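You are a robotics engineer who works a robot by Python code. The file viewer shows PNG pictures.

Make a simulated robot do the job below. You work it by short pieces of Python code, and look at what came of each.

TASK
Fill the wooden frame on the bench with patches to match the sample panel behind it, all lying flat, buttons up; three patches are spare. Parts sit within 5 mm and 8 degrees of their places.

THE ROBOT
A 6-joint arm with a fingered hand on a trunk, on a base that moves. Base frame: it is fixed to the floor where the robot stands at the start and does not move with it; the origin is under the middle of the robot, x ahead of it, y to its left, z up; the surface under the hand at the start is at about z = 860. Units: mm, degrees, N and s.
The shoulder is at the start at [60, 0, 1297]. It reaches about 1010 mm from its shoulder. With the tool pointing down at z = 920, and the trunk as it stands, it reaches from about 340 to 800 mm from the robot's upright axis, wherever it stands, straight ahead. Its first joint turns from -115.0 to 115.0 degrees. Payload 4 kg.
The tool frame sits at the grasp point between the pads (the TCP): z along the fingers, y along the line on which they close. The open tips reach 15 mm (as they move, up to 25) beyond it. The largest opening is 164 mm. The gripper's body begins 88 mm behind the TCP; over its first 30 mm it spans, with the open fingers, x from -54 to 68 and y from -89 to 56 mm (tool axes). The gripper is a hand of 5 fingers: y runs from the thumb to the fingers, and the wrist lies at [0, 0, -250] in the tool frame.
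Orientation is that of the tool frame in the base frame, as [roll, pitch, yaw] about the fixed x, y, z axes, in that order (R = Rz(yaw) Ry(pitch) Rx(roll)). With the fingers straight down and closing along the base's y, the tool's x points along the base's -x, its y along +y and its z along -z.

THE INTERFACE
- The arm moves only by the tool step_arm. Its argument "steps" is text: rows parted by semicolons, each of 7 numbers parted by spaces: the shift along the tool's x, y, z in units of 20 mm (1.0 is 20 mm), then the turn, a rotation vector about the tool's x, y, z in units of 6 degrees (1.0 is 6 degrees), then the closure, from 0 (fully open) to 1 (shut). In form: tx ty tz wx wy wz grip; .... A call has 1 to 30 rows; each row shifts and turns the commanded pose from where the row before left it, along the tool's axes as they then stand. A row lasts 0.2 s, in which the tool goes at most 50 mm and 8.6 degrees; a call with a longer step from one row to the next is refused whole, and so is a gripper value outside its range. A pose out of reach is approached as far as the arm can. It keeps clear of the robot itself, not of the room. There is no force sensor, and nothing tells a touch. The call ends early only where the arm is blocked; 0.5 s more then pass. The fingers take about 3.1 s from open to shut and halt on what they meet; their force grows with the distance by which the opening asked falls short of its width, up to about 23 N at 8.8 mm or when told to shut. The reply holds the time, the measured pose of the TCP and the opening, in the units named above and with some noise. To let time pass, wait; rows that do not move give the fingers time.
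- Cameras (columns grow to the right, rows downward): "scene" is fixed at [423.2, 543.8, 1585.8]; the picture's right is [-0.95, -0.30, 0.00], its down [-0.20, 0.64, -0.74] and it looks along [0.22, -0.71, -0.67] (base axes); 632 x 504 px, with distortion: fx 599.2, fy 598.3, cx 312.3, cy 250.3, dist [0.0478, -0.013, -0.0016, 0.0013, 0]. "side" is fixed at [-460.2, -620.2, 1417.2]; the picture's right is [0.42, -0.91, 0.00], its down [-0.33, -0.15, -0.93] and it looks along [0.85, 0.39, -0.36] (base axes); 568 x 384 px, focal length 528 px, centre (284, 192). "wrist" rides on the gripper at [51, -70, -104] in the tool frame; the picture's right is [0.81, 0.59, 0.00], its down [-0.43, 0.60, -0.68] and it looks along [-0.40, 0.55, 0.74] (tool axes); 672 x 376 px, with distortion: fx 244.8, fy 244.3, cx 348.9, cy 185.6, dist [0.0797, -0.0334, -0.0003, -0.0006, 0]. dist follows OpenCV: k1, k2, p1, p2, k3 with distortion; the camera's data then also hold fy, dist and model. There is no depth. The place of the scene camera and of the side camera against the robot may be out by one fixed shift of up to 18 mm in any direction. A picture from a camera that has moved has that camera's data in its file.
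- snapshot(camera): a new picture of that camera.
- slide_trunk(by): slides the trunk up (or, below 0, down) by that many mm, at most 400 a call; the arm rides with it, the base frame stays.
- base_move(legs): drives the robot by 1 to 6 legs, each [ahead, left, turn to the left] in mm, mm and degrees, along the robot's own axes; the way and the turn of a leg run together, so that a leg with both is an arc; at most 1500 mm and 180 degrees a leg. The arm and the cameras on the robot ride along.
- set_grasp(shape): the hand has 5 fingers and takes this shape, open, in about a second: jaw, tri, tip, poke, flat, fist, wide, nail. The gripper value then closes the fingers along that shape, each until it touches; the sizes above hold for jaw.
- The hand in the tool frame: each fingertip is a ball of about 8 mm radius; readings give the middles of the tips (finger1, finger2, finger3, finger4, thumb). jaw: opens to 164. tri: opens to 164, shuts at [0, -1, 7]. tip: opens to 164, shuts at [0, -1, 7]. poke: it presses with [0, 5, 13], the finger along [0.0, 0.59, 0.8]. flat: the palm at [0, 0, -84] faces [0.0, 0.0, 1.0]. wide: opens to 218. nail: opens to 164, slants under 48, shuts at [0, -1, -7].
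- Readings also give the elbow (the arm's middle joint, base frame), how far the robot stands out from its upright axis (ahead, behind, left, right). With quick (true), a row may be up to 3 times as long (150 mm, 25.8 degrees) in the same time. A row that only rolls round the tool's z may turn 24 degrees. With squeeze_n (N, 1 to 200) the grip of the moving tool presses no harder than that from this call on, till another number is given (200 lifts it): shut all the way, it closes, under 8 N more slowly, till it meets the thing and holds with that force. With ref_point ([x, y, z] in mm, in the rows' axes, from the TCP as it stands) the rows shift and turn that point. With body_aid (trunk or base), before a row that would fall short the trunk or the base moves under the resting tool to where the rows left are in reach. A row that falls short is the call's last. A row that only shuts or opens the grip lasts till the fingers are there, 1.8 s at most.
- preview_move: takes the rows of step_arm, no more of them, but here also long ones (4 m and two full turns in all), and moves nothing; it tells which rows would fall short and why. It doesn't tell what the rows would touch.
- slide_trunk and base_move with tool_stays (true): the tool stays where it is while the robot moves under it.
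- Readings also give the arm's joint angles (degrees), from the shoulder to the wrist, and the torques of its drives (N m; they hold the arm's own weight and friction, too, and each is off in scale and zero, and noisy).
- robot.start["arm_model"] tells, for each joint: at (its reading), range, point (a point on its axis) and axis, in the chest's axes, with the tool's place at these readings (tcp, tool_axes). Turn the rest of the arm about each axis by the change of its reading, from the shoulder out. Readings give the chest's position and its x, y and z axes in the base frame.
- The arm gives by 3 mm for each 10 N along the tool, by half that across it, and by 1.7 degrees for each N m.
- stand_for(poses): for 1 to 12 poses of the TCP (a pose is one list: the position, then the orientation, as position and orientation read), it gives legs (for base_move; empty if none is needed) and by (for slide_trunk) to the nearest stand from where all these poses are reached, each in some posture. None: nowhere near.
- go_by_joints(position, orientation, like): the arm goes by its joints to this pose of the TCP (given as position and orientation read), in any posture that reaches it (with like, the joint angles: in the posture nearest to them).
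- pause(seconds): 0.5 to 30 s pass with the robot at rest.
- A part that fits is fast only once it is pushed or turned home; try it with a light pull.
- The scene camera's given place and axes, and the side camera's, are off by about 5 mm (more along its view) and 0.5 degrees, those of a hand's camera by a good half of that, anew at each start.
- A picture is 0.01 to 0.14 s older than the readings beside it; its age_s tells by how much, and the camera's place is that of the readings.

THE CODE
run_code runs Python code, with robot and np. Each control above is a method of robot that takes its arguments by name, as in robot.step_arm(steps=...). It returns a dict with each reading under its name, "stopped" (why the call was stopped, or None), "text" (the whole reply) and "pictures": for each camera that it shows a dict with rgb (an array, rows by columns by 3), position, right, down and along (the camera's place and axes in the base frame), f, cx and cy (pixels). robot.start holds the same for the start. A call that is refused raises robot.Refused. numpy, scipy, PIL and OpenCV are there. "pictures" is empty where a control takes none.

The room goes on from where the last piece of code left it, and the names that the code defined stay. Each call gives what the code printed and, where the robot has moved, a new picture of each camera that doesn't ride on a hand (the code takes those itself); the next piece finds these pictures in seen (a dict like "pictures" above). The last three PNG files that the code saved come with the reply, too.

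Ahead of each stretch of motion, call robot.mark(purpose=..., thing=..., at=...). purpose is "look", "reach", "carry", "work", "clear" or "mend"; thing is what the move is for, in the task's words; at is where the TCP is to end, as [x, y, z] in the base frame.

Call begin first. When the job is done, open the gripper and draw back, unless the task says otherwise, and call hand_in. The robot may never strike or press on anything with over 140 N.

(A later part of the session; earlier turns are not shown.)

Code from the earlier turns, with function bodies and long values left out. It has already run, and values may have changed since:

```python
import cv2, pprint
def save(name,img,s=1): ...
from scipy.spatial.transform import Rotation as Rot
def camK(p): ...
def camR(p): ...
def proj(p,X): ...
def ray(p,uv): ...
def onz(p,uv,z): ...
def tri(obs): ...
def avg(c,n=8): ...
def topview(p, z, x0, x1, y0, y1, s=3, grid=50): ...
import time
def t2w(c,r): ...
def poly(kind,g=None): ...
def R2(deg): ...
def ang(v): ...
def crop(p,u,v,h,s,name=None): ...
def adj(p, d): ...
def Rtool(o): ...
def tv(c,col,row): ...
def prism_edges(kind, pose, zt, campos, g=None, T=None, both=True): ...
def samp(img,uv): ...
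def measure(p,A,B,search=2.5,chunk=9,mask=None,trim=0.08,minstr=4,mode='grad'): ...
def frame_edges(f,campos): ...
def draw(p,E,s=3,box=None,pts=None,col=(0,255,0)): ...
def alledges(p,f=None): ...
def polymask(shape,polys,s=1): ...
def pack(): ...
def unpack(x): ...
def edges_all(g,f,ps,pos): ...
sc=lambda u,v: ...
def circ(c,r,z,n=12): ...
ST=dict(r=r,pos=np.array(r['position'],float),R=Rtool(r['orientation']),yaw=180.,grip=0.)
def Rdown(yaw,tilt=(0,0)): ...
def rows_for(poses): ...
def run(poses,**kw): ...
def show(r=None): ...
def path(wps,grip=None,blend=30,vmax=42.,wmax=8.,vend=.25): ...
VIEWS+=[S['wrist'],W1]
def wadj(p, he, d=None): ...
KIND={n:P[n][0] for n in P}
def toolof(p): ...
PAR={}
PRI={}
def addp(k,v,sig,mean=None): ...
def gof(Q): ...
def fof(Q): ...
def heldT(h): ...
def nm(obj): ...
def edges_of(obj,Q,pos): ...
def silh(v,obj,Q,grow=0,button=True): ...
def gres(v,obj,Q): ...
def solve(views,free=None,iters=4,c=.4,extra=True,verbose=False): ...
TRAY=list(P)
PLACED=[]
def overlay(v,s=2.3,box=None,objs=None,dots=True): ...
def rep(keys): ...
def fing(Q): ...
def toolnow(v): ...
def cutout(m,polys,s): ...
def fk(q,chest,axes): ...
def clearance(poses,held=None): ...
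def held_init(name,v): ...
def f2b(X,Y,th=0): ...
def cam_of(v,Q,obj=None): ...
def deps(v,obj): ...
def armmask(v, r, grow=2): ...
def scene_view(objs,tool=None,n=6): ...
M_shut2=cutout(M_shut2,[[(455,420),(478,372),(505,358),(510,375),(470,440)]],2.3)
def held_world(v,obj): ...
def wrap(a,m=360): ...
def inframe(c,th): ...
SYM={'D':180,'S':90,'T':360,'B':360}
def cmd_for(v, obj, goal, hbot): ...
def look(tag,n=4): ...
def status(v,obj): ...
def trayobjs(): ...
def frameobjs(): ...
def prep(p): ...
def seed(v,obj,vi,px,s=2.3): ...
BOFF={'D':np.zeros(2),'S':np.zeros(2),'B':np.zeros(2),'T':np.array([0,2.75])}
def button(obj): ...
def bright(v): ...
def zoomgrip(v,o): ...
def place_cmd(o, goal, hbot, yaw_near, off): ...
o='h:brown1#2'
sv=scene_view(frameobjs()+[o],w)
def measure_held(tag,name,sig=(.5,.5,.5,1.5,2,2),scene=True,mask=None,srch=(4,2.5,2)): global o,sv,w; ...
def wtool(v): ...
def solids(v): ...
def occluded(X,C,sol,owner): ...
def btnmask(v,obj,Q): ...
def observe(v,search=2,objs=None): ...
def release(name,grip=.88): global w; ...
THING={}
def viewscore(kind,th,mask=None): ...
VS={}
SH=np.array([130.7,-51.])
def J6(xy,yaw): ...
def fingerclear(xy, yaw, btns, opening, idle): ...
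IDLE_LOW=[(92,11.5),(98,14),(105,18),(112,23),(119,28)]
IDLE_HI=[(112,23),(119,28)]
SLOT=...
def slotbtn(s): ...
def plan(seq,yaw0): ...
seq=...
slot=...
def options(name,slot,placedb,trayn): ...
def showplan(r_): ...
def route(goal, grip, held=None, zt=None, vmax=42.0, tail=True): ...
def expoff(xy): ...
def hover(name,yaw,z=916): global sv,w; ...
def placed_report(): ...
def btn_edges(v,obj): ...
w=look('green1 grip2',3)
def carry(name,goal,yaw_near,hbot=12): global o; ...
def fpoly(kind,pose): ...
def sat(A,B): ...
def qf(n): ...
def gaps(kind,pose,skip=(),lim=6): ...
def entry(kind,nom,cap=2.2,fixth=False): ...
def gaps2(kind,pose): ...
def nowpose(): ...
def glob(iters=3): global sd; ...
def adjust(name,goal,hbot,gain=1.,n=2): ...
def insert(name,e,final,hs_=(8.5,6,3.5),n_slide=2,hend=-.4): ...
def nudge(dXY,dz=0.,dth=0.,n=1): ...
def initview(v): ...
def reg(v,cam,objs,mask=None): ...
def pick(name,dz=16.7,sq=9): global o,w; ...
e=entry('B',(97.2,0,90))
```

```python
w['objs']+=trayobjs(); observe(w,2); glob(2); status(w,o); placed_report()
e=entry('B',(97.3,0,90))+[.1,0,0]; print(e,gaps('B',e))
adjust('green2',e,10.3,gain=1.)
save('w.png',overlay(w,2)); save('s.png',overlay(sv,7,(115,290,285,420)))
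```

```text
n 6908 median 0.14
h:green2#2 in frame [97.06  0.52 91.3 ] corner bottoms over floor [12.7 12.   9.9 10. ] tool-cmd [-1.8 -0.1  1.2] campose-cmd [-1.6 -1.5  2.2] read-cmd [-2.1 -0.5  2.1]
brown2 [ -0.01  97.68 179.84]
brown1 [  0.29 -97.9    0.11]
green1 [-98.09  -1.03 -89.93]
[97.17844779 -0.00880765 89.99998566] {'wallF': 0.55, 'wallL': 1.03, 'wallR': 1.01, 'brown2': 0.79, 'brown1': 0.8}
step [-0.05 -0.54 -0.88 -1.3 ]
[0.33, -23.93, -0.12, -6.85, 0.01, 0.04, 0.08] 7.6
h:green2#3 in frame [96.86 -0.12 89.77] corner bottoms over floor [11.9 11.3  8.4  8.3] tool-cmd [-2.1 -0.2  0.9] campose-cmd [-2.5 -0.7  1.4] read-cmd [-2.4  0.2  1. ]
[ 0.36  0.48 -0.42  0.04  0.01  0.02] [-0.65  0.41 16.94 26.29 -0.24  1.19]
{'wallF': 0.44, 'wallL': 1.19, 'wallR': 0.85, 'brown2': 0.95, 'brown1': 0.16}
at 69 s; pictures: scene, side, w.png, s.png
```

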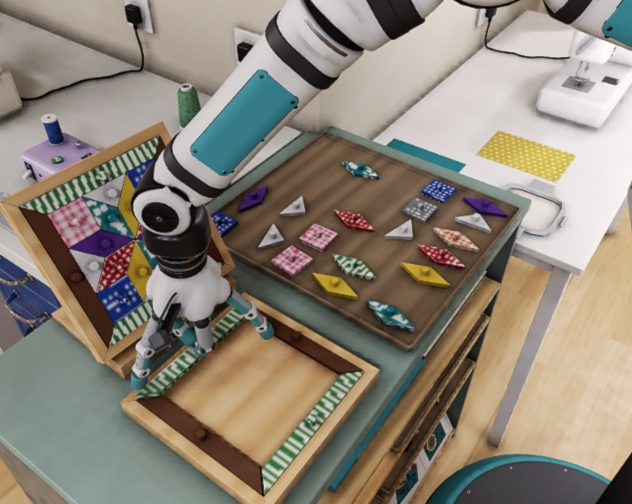

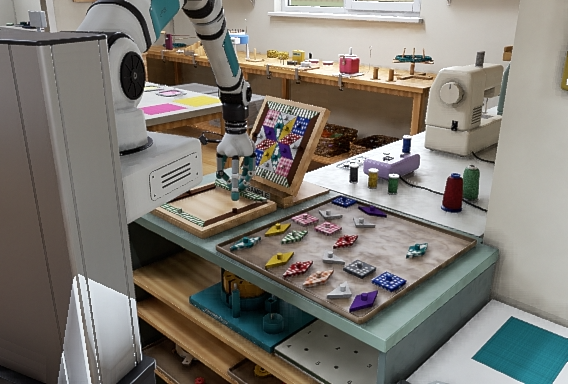

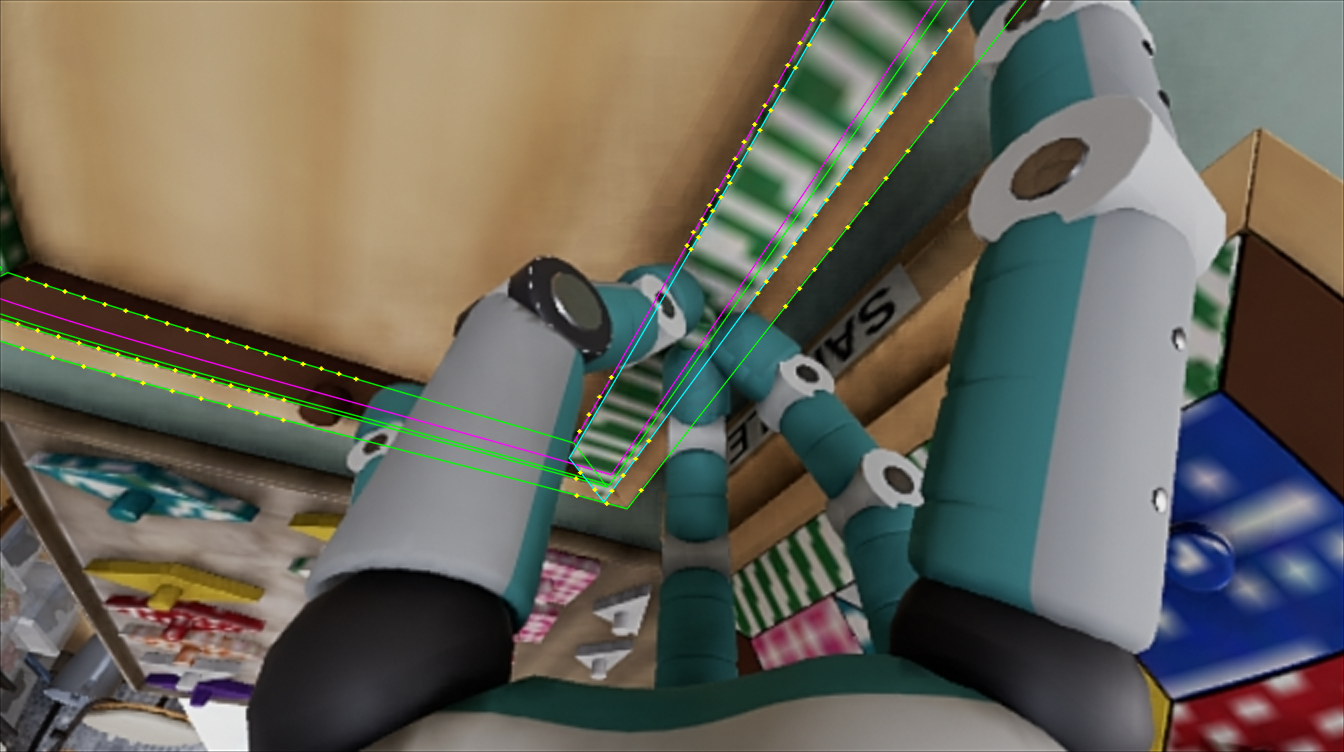

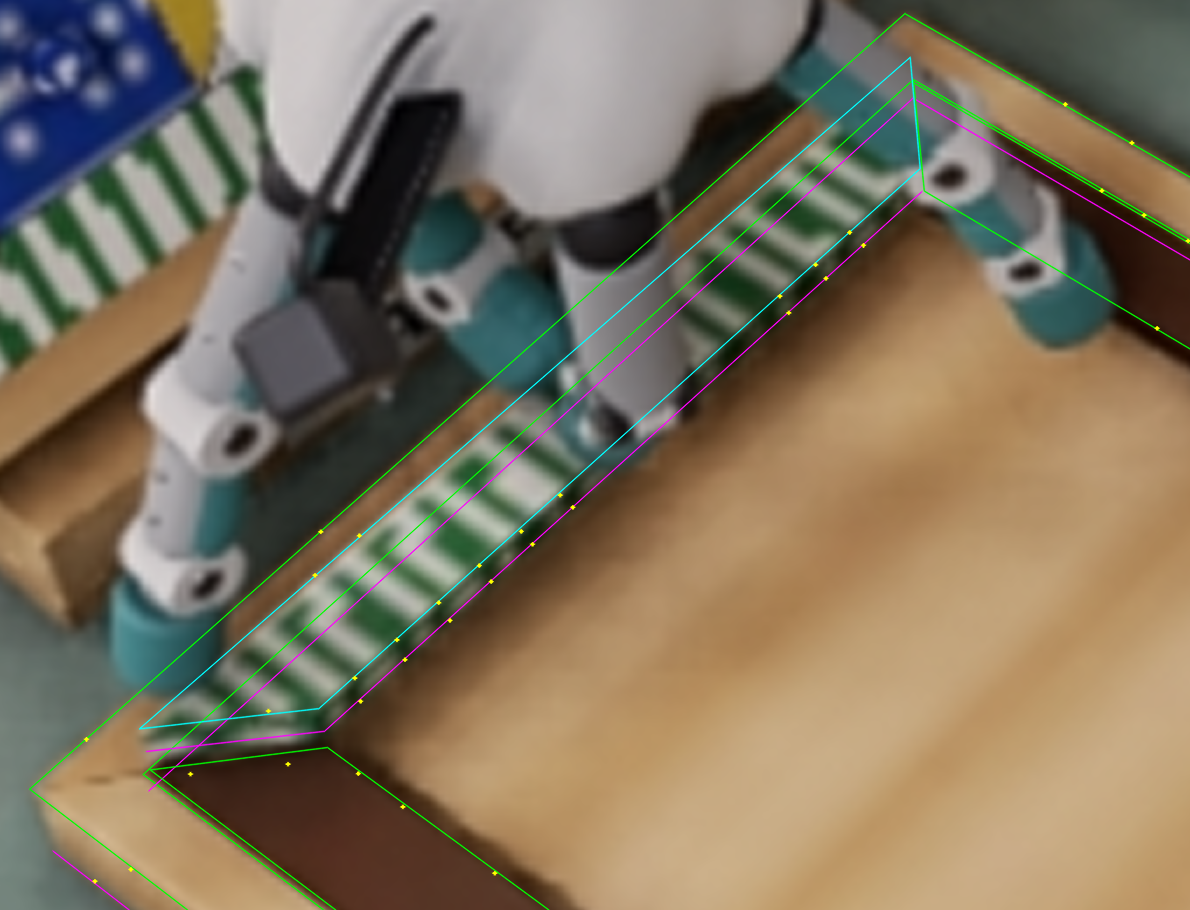

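```python
insert('green2',(97.3,0.05,90.05),(98.6,0,90),hend=0.)
save('s.png',overlay(sv,7,(115,290,285,420)))
```

```text
t 70.3 pos [738.0, 70.1, 902.2] err [-1.7 -0.3  3.8] rot err [ 0.07  0.21 -0.14] w 7.2 J [-11.0, 60.5, 0.0, 79.2, 0.4, 40.3, 56.5]
[0.76, -23.22, -0.07, -6.89, -0.09, -0.43, 0.11] 7.2
h:green2#4 in frame [98.    0.27 89.88] corner bottoms over floor [5.2 4.3 0.5 0.3] tool-cmd [-2.4  0.1  3.5] campose-cmd [-2.4 -1.5  5.1] read-cmd [-1.7 -0.3  3.8]
[-0.09  1.4  -1.43  0.07 -0.01  0.04] [-0.68  0.21 17.   26.38 -0.45  1.5 ]
{'wallF': -0.5, 'wallL': 0.77, 'wallR': 1.27, 'brown2': 1.36, 'brown1': 1.4}
at 70 s; pictures: scene, side, w.png, s.png
```

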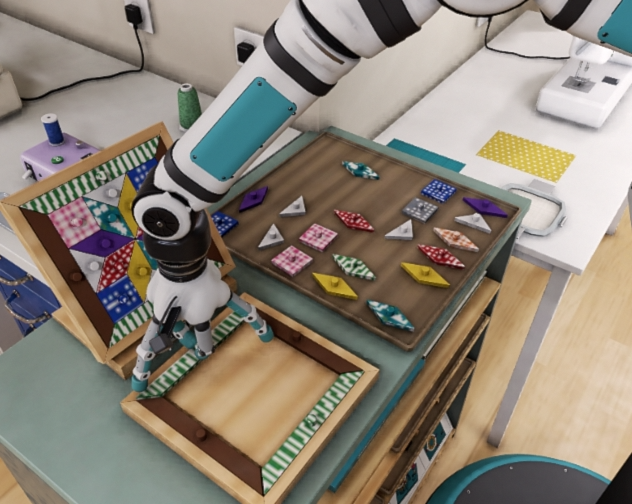

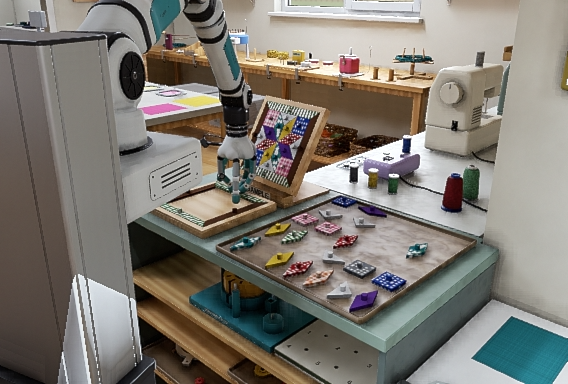

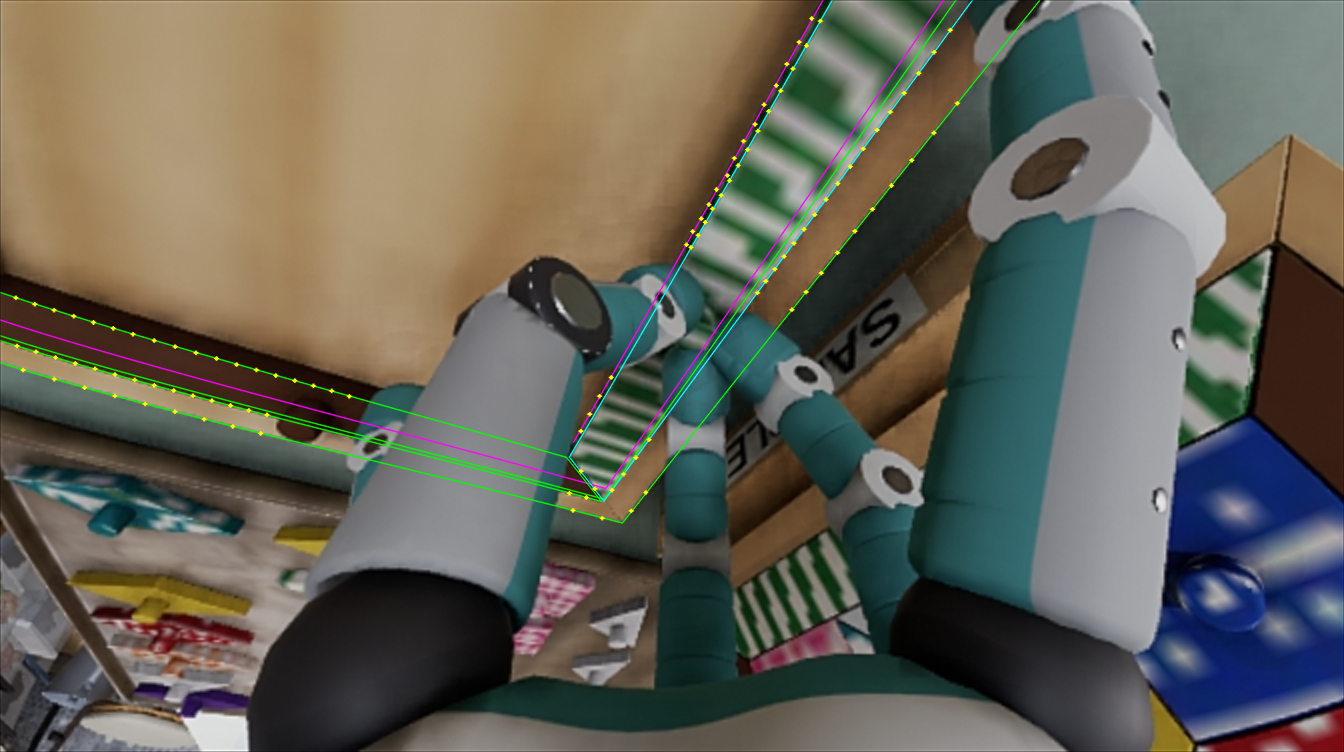

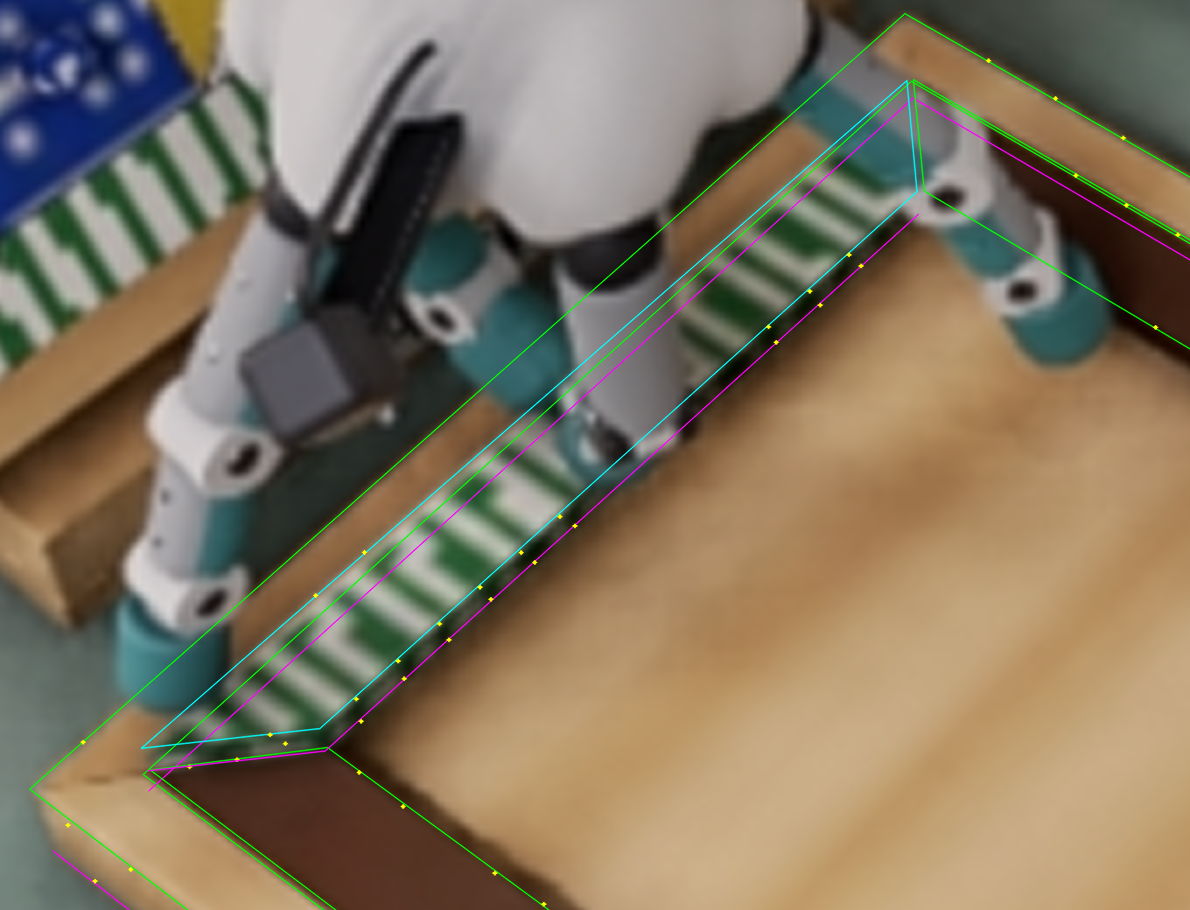

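```python
robot.mark(purpose='mend',thing=THING['green2'],at=[*ST['pos'][:2],899])
nudge((-1.1,-.1),-.3,.15,n=2)
measure_held('green2 in2','green2',sig=(.5,.5,.5,1,1.5,1.5),srch=(3,2,2)); print(gaps('B',nowpose()))
save('s.png',overlay(sv,7,(115,290,285,420)))
```

```text
[-0.88, -22.72, -0.39, -5.83, 0.08, -0.13, 0.12]
h:green2#5 in frame [98.04  0.57 90.03] corner bottoms over floor [ 5.2  3.8 -0.2  0.1] tool-cmd [-1.3  0.1  3.4] campose-cmd [-2.2 -0.3  3.8] read-cmd [-0.9 -0.2  3.8]
[ 0.84  0.42 -0.4   0.03 -0.06 -0.02] [-0.65  0.29 16.93 26.25 -1.3   2.01]
{'wallF': -0.38, 'wallL': 0.44, 'wallR': 1.6, 'brown2': 0.95, 'brown1': 1.87}
at 71 s; pictures: scene, side, s.png
```

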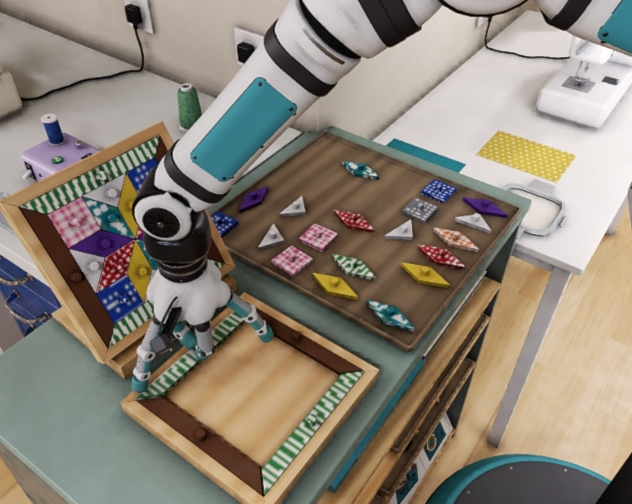

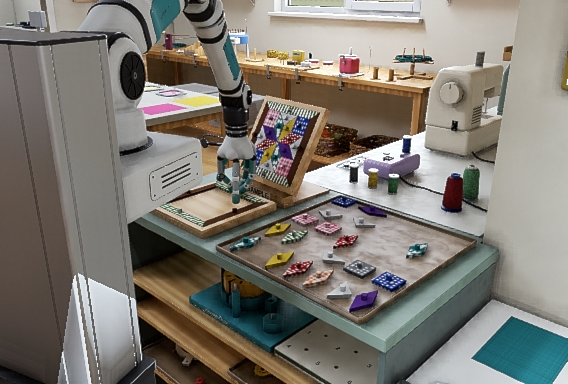

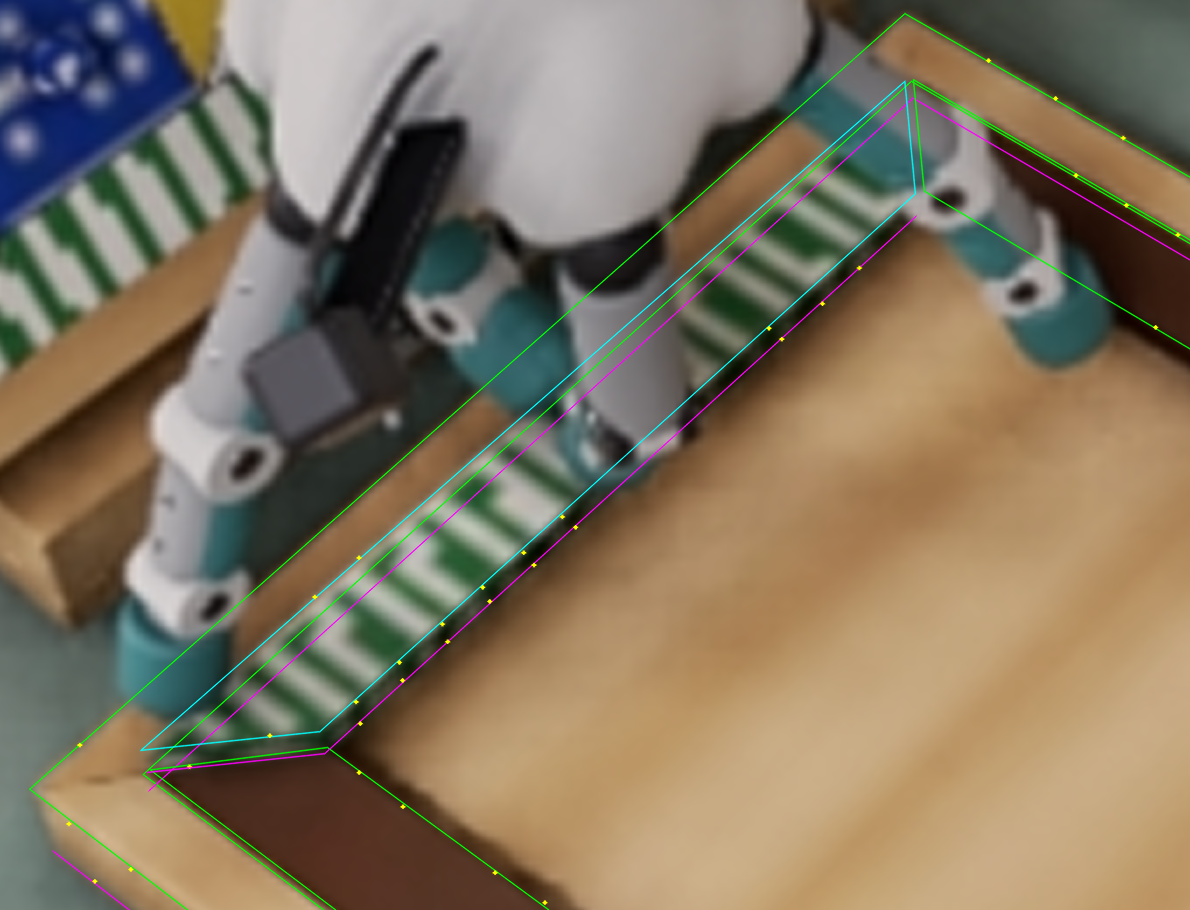

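```python
wa=[v for v in VIEWS if v['tag']=='green2 adj'][0]; offa=toolnow(wa)[0]-wa['cmd'][0]; offa[2]=1.5; ya=ang(toolnow(wa)[1][:,0])-wa['yaw']; print(offa,ya)
def abs_cmd(goal,hb,off,ya):
    h=PAR[o]; g=f2b(*goal); yaw=ST['yaw']+wrap(g[2]-h[3]-ya-ST['yaw'],SYM[KIND[nm(o)]]); c=Rdown(yaw+ya)@h[:3]
    return np.r_[np.r_[g[:2],PAR['fdim'][3]+PAR['t'][0]+hb]-c-off,yaw]
pl=[[*abs_cmd((97.15,-.2,90.1),hb,offa,ya),1.] for hb in (4.3,4.3,3,1.5,0,-.3)]; print(np.round(np.array(pl)[:,:4]-np.r_[ST['pos'],ST['yaw']],2))
run(pl); print(ST['r']['joint torques'])
op=o; keep=PAR[o].copy(); PAR[o]=keep*[1,1,1,1,.5,.5]
measure_held('green2 in3','green2',sig=(.5,.5,.5,1,1.5,1.5),srch=(3,2,2)); PAR[op]=keep; print(gaps('B',nowpose()))
save('s.png',overlay(sv,7,(115,290,285,420)))
```

```text
[-2.12462231 -0.19583809  1.5       ] 0.004229850030050386
[[-0.32 -0.06  3.98 -0.  ]
 [-0.32 -0.06  3.98 -0.  ]
 [-0.32 -0.06  2.68 -0.  ]
 [-0.32 -0.06  1.18 -0.  ]
 [-0.32 -0.06 -0.32 -0.  ]
 [-0.32 -0.06 -0.62 -0.  ]]
[0.14, -23.57, -0.22, -6.21, 0.05, -0.06, 0.11]
h:green2#6 in frame [96.71  0.38 89.26] corner bottoms over floor [ 0.2 -0.2 -0.3  0. ] tool-cmd [-2.3  0.5  1.9] campose-cmd [-2.7 -0.1  2.3] read-cmd [-1.   0.1  1.6]
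[ 0.37  0.5  -0.41  0.02  0.01  0.06] [-0.68  0.3  17.05 25.28 -0.94  0.35]
{'wallF': -0.39, 'wallL': 0.8, 'wallR': 1.26, 'brown2': 0.96, 'brown1': -0.34}
at 73 s; pictures: scene, side, s.png
```

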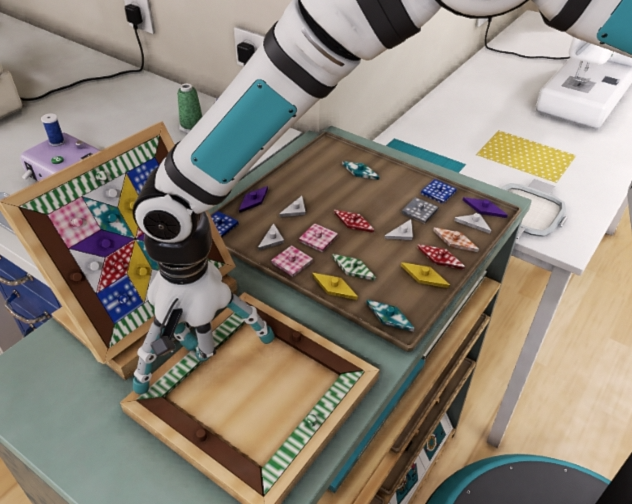

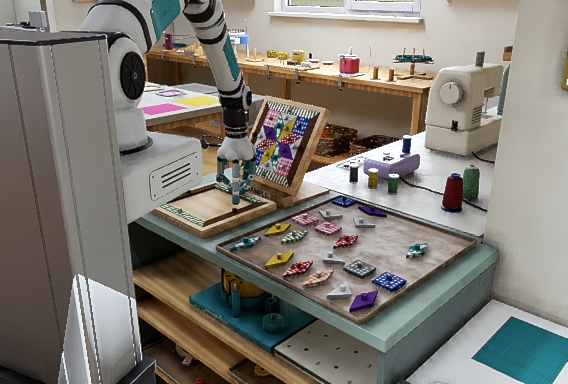

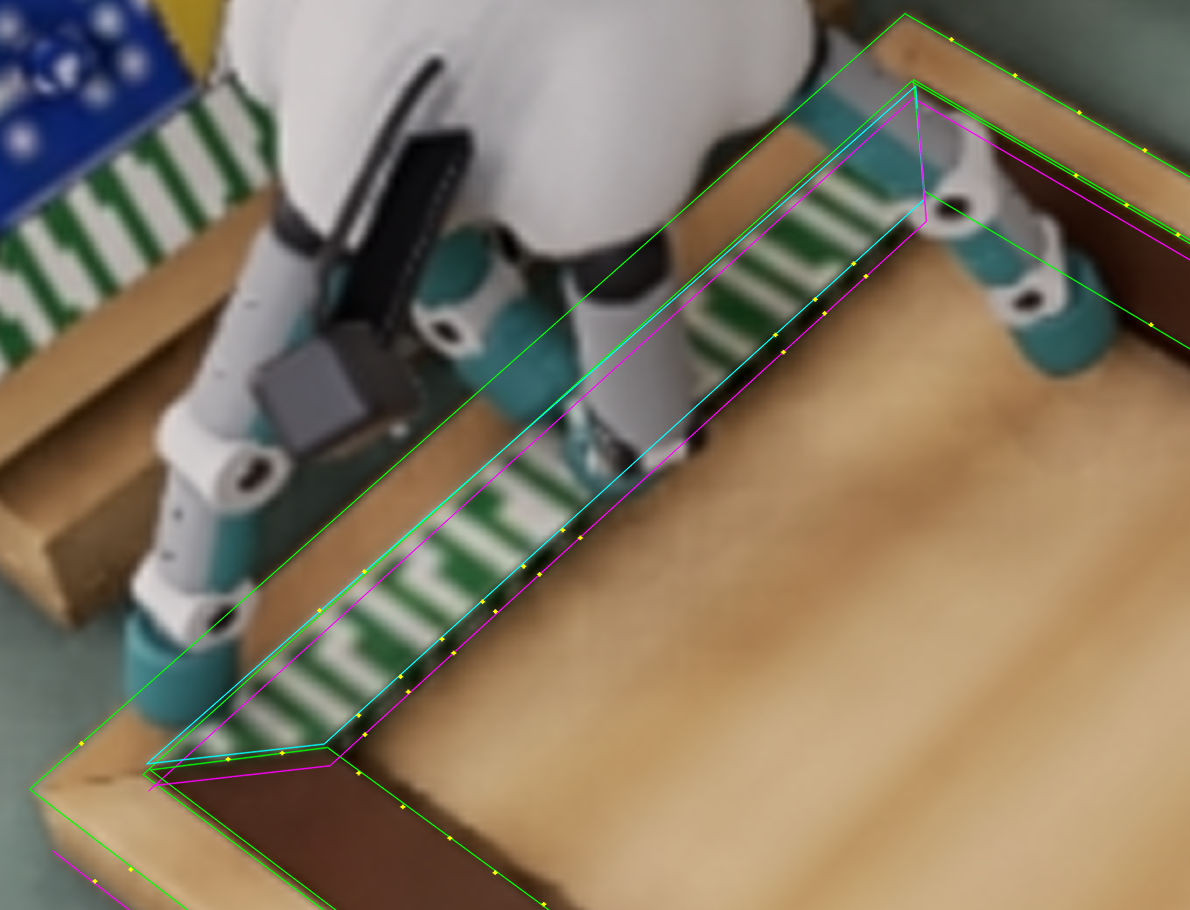

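```python
robot.mark(purpose='carry',thing=THING['green2'],at=[*ST['pos'][:2],899])
nudge((2.1,-.2),.3,.6,n=2)
measure_held('green2 in4','green2',sig=(.5,.5,.5,1,1,1),srch=(3,2,2)); print(gaps('B',nowpose()))
if nowpose()[0]>97.4: release('green2'); save('w.png',overlay(w,1.6))
```

```text
[0.68, -24.22, -0.46, -7.13, -0.01, -0.31, 0.13]
h:green2#7 in frame [98.2  -0.28 89.92] corner bottoms over floor [-0.2 -0.5 -0.3  0.2] tool-cmd [-2.9  0.3  1.5] campose-cmd [-3.7 -0.   1.7] read-cmd [-2.6  0.2  2.4]
[ 0.66  0.27 -0.21  0.   -0.04  0.01] [-0.71  0.21 17.13 25.35 -1.09  0.47]
{'wallF': -0.63, 'wallL': 1.31, 'wallR': 0.73, 'brown2': 1.83, 'brown1': 1.22}
t 75.3 pos [738.1, 69.9, 900.3] err [-2.1  0.1  2.5] rot err [ 0.14  0.28 -0.09] w 20.4 J [-11.0, 60.8, 0.0, 78.9, 0.2, 40.3, 55.7]
[0.19, -23.79, -0.33, -6.39, 0.05, -0.01, 0.11]
green2 lies at [98.15 -0.12 89.97]
at 75 s; pictures: scene, side, w.png
```

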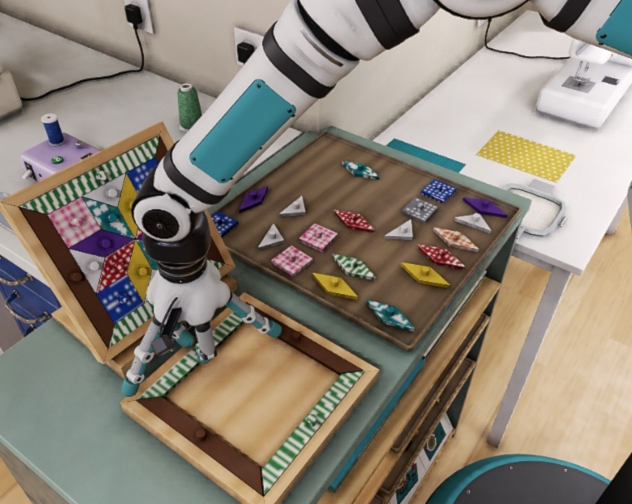

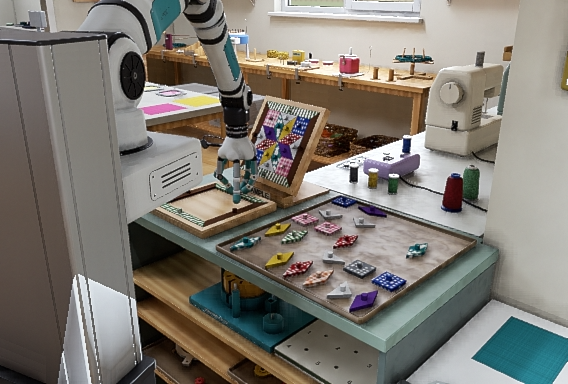

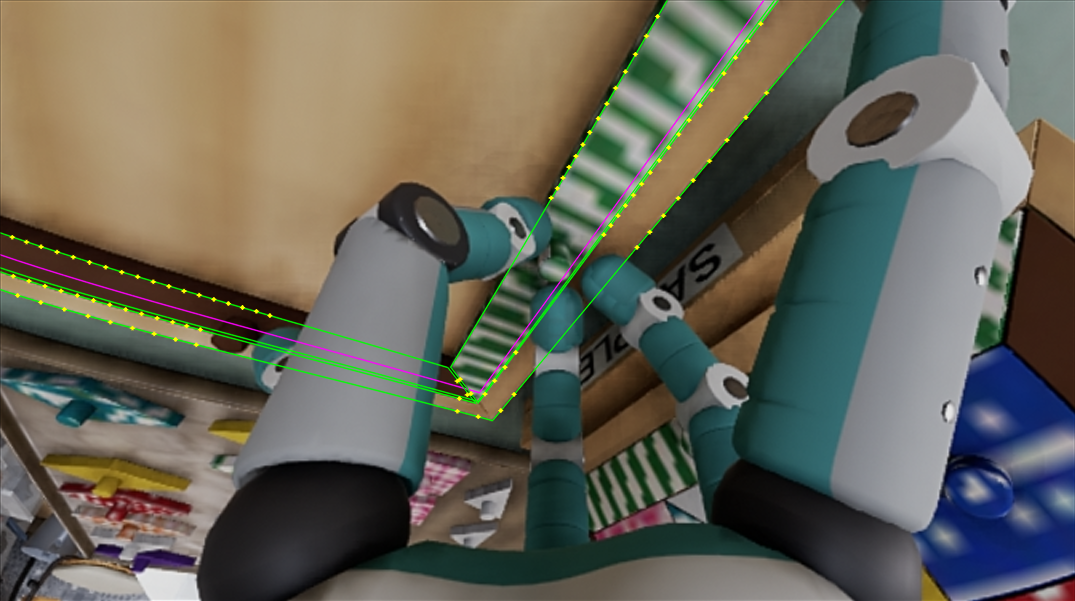

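```python
import random
_oc={}; _pk={}; _pl={}
def pick_opts(name,th):
    if (name,th) not in _pk:
        pxy=button('p:'+name); tb=[button('p:'+n) for n in TRAY if n!=name]; out=[]
        for m in range(-8,9):
            y=PAR['p:'+name][2]-th+m*SYM[KIND[name]]
            if abs(J6(pxy,y))<=163:
                c=clearance([[*pxy,889,y]])[0]; fa,fi=fingerclear(pxy,y,tb,30,IDLE_HI)
                if c>10 and fa>2 and fi>3: out.append((y,min(c/5,fa,fi)))
        _pk[name,th]=out
    return _pk[name,th]
def place_opts(slot,th,done):
    if (slot,th) not in _pl:
        k,g=SLOT[slot]; b=f2b(*g); bxy=slotbtn(slot); out=[]
        for m in range(-8,9):
            y=b[2]-th+m*SYM[k]
            if abs(J6(bxy,y))<=163:
                c=clearance([[*bxy,899,y]])[0]
                if c>9: out.append((y,c/4,{s:fingerclear(bxy,y,[slotbtn(s)],15.5 if slot=='tri F' else 20,IDLE_LOW) for s in ALLSLOT if s!=slot}))
        _pl[slot,th]=out
    res=[]
    for y,c,d in _pl[slot,th]:
        fa=min(d[s][0] for s in done); fi=min(d[s][1] for s in done)
        if fa>(-.5 if slot=='tri F' else 1.5) and fi>3: res.append((y,min(c,fa,fi)))
    return res
SLOT['brown L']=('B',(0,97.8,180)); SLOT['brown R']=('B',(0,-97.9,0)); SLOT['green near']=('B',(-98.1,-1,-90)); SLOT['green far']=('B',(98.1,0,90)); ALLSLOT=list(SLOT)
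DONE=['brown L','brown R','green near','green far']
def turn(d): return abs(d)*.3+max(0,abs(d)-70)*.7
def plan(seq,yaw0):
    done=list(DONE); prev=[(0,yaw0,[])]
    for name,slot in seq:
        k=SLOT[slot][0]; key=(name,slot,frozenset(done))
        if key not in _oc:
            _oc[key]=[(float(th),float(vs),a,b,min(m1,m2)) for th,vs in zip(*VS[k]) if vs<={'T':2.3,'D':2.0,'S':1.7}[k] for a,m1 in pick_opts(name,th) for b,m2 in place_opts(slot,th,done)]
        if not _oc[key]: return (1e9,)
        cur=[]; pc=np.array([q[0] for q in prev]); py=np.array([q[1] for q in prev])
        for th,vs,a,b,m in _oc[key]:
            d=np.abs(py-a); cc=pc+d*.3+np.maximum(0,d-70)*.7; i=cc.argmin()
            cur.append((cc[i]+vs*(90 if k=='D' else 50)+max(0,5-m)*18+turn(a-b),b,prev[i][2]+[(name,slot,th,round(vs,1),round(a,1),round(b,1),round(m,1))]))
        prev=sorted(cur,key=lambda q:q[0])[:40]; done.append(slot)
    return prev[0]
DS=[s for s in SLOT if SLOT[s][0]=='D']
def build(st):
    sq,tr_,tn,d0,dd,fl=st
    s=[(n,sl) for n,sl in sq]+list(zip(tn,tr_))
    used={}
    for i in range(8):
        sl=DS[(d0+dd*i)%8]; c=sl.split()[0]; j=used.get(c,0); used[c]=j+1
        s.append((c+str(1+(j+fl[c])%2),sl))
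    return s
def mutate(st):
    sq,tr_,tn,d0,dd,fl=list(st[0]),list(st[1]),list(st[2]),st[3],st[4],dict(st[5]); u=random.random(); i,j=random.sample(range(4),2)
    if u<.12: sq[i],sq[j]=sq[j],sq[i]
    elif u<.2:
        c=random.choice(['pink','blue']); a,b=[k for k in range(4) if sq[k][0].startswith(c)]; sq[a],sq[b]=(sq[b][0],sq[a][1]),(sq[a][0],sq[b][1])
    elif u<.35: tr_[i],tr_[j]=tr_[j],tr_[i]
    elif u<.5: tn[i],tn[j]=tn[j],tn[i]
    elif u<.62: tr_[i],tr_[j]=tr_[j],tr_[i]; tn[i],tn[j]=tn[j],tn[i]
    elif u<.85: d0=random.randrange(8); dd=random.choice([1,-1])
    else: fl[random.choice(list(fl))]^=1
    return sq,tr_,tn,d0,dd,fl
st_=(seq[2:6],['tri F','tri L','tri N','tri R'],['tri1','tri2','tri3','tri4'],0,1,dict(teal=0,purple=0,red=0,yellow=0))
random.seed(1); best=plan(build(st_),ST['yaw']); cur=best; bst=st_; t0=time.time(); n=0
while time.time()-t0<40:
    s2=mutate(st_); r2=plan(build(s2),ST['yaw']); n+=1
    if r2[0]<cur[0]+25*random.expovariate(1)*(1-(time.time()-t0)/40): st_,cur=s2,r2
    if cur[0]<best[0]: best,bst=cur,st_
print(n); showplan(best); PLAN=best[2]
```

```text
2563
cost 2278
['blue1', 'blue FR', 65.0, 0.9, 92.6, 95.6, 9.9]
['pink1', 'pink FL', 65.0, 0.9, 90.0, 5.6, 7.4]
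['pink2', 'pink NR', 65.0, 0.9, 8.0, 5.6, 12.0]
['blue2', 'blue NL', 85.0, 1.4, -13.8, -14.4, 3.5]
['tri1', 'tri L', 120.0, 1.5, -33.5, 40.6, 4.7]
['tri4', 'tri N', 120.0, 1.5, 44.2, 130.6, 5.8]
['tri3', 'tri R', 230.0, 1.1, 188.0, 110.6, 4.2]
['tri2', 'tri F', 0.0, 1.1, 70.2, 70.6, 0.2]
['purple1', 'purple 67', 30.0, 0.9, 130.6, 198.1, 3.4]
['teal1', 'teal 22', 95.0, 1.8, 241.0, 268.1, 3.9]
['yellow1', 'yellow 337', 35.0, 1.1, 124.8, 103.1, 2.5]
['red2', 'red 292', 35.0, 1.1, 124.4, 238.1, 3.9]
['purple2', 'purple 247', 90.0, 1.8, 163.9, 138.1, 5.6]
['teal2', 'teal 202', 35.0, 1.1, 124.7, 148.1, 3.9]
['yellow2', 'yellow 157', 90.0, 1.8, 71.3, 48.1, 5.6]
['red1', 'red 112', 35.0, 1.1, 123.0, 58.1, 3.0]
at 75 s; pictures: none, as the robot has not moved
```

```python
def gaps2(kind,pose):
    A=fpoly(kind,pose); h=PAR['fdim'][0]/2-.2; g={'wallF':h-A[:,0].max(),'wallN':h+A[:,0].min(),'wallL':h-A[:,1].max(),'wallR':h+A[:,1].min()}
    for n in PLACED: g[n]=sat(A,fpoly(KIND[n],qf(n)))
    return g
def gaps(kind,pose,lim=6): return {k:round(float(v),2) for k,v in gaps2(kind,pose).items() if v<lim}
def step(i): 
    global name,slot,ypick,yplace
    name,slot,_,_,ypick,yplace,_=PLAN[i]; print(name,slot,ypick,yplace)
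step(0); hover(name,ypick); placed_report()
import shutil; shutil.copy('w.png','w0.png')
ok=len(w['obs']['p:'+name])>=10
if ok: pick(name)
```

```text
blue1 blue FR 92.6 95.6
route rows 18 clear 8.6 pull (0, 0.5)
t 79.9 pos [465.6, -424.4, 916.6] err [-2.8 -0.5  2.2] rot err [-0.01  0.2  -0.3 ] w 30.0 J [48.0, 46.8, 0.0, 106.3, -0.3, 26.9, -50.1]
patch moved by fit [-0.61 -1.12 -0.58] n 25 tool-cmd [-3.9  1.5  1.9]
brown2 [  0.24  97.72 179.93]
brown1 [  0.24 -97.87   0.12]
green1 [-98.13  -1.04 -89.95]
green2 [98.12 -0.07 89.95]
width 13.6
t 83.2 pos [468.3, -425.7, 889.0] err [-2.2 -0.3  1.8] rot err [-0.01  0.2  -0.3 ] w 9.0 J [47.9, 50.7, 0.0, 104.2, -0.2, 25.1, -50.0]
[-0.17, -19.81, -0.02, -4.35, -0.15, 0.08, 0.17] [[105.8, -33.8, -5.3], [6.0, 8.3, 6.5], [-6.0, 8.6, 5.7], [-106.4, -34.4, -5.2], [0.3, -11.8, 6.2]]
tool-cmd [-3.5  1.5  1.9] held [  -0.16    0.06   16.58 -115.22    0.      0.  ]
button in tool [-0.16  0.06]
held fit [  -0.32   -0.56   16.77 -114.8     0.03    0.08]
at 83 s; pictures: scene, side, w0.png, w.png
```

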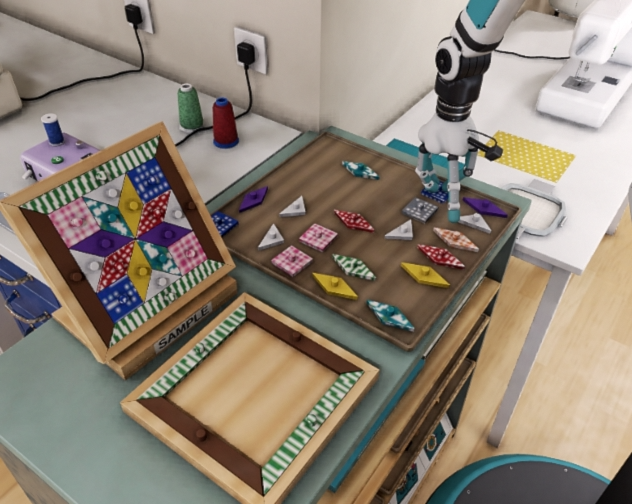

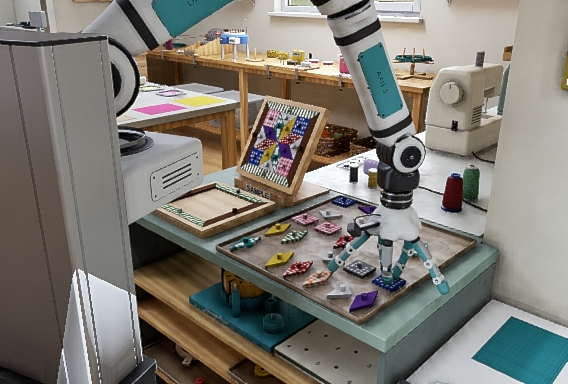

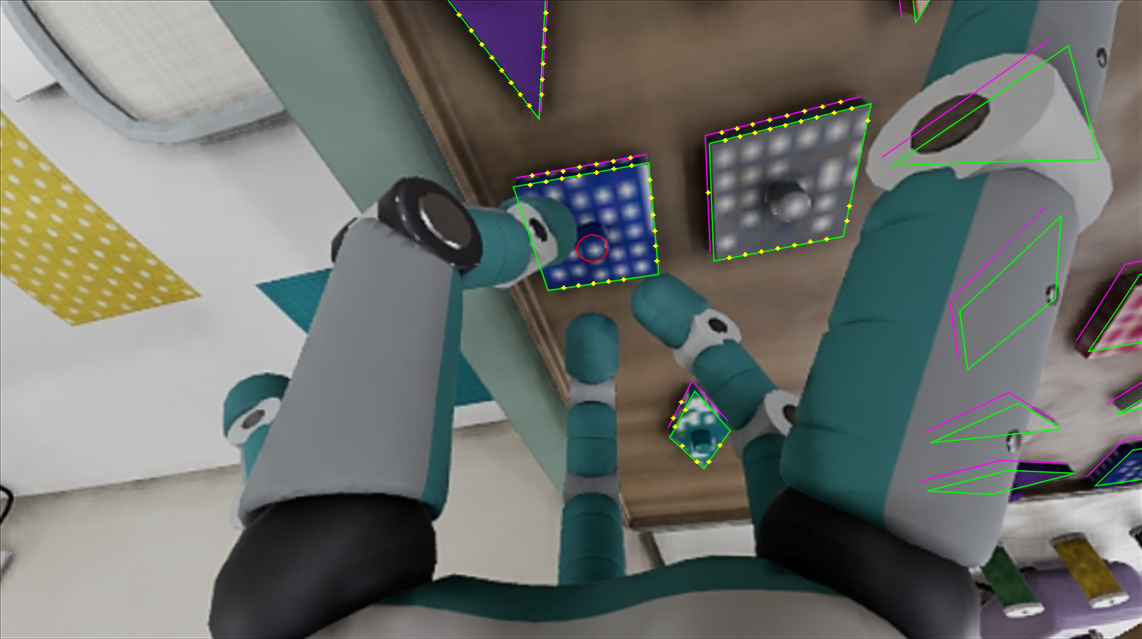

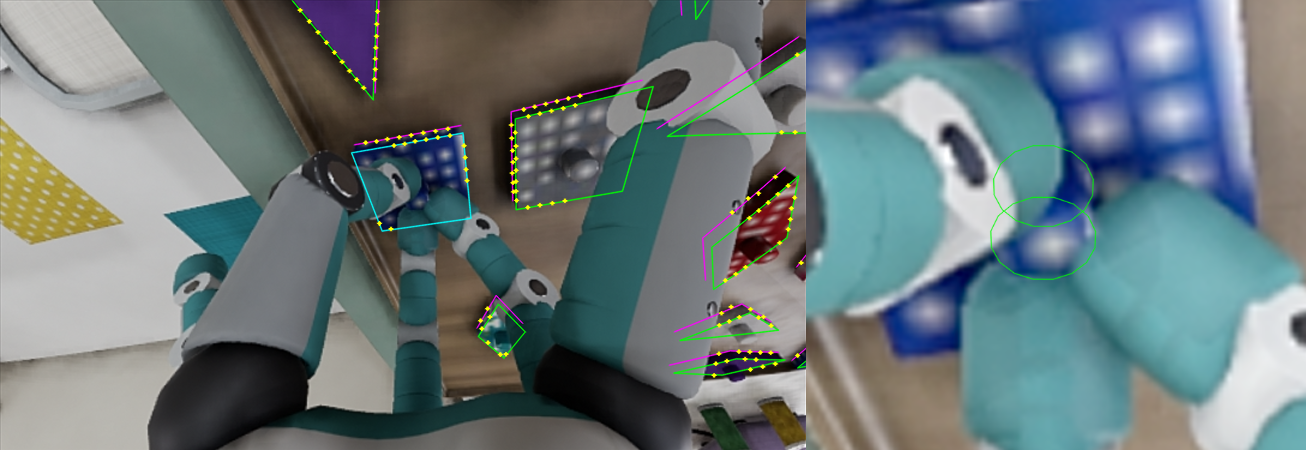

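```python
def expoff(xy):
    d=np.array(xy[:2])-SH; r_=np.linalg.norm(d)
    return np.r_[d/r_*-2.4,1.6]
def packed(kind,nom,dirs,gap=0.):
    # slide the nominal pose along each direction until it touches what is there
    x=np.array(nom,float)
    for it in range(2):
        for d,others in dirs:
            d=np.array(d,float)
            for k in range(6):
                g=min(gaps2(kind,x)[n] for n in others)-gap; x[:2]+=d*g
    return x
def square_goal(slot):
    X,Y,_=SLOT[slot][1]; sx,sy=np.sign(X),np.sign(Y)
    return packed('S',(X,Y,0),[((sx,0),['green2' if sx>0 else 'green1']),((0,sy),['brown2' if sy>0 else 'brown1'])]),np.array([sx,sy,0])
fin,dr=square_goal(slot); print(fin)
carry(name,fin-dr*2.5,yplace,hbot=11.5); print(gaps('S',nowpose()))
```

```text
[ 61.66644158 -61.31854803   0.        ]
route rows 18 clear 44.8 pull (0, 0.5)
t 88.3 pos [682.8, 28.1, 909.8] err [-0.8  0.3  0.8] rot err [-0.2  -0.02  0.05] w 8.1 J [-8.0, 52.4, 0.0, 94.7, -0.1, 32.7, 2.5]
[[88.9, -29.7, 5.2], [6.0, 8.7, 7.1], [-6.6, 9.1, 7.0], [-89.2, -28.5, 5.9], [0.3, -11.8, 6.2]]
h:blue1#2 in frame [ 59.13 -57.94   0.06] corner bottoms over floor [11.  12.3 11.6 10.3] tool-cmd [-2.2  0.6  1.5] campose-cmd [-3.2 -0.7  1.9] read-cmd [-0.8  0.3  0.8]
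[ 1.04  1.13 -0.33  0.    0.01  0.06] [  -0.33   -0.54   16.91 -114.85    1.17    1.43]
{'brown1': 3.41, 'green2': 2.51}
at 88 s; pictures: scene, side, w.png, s.png
```

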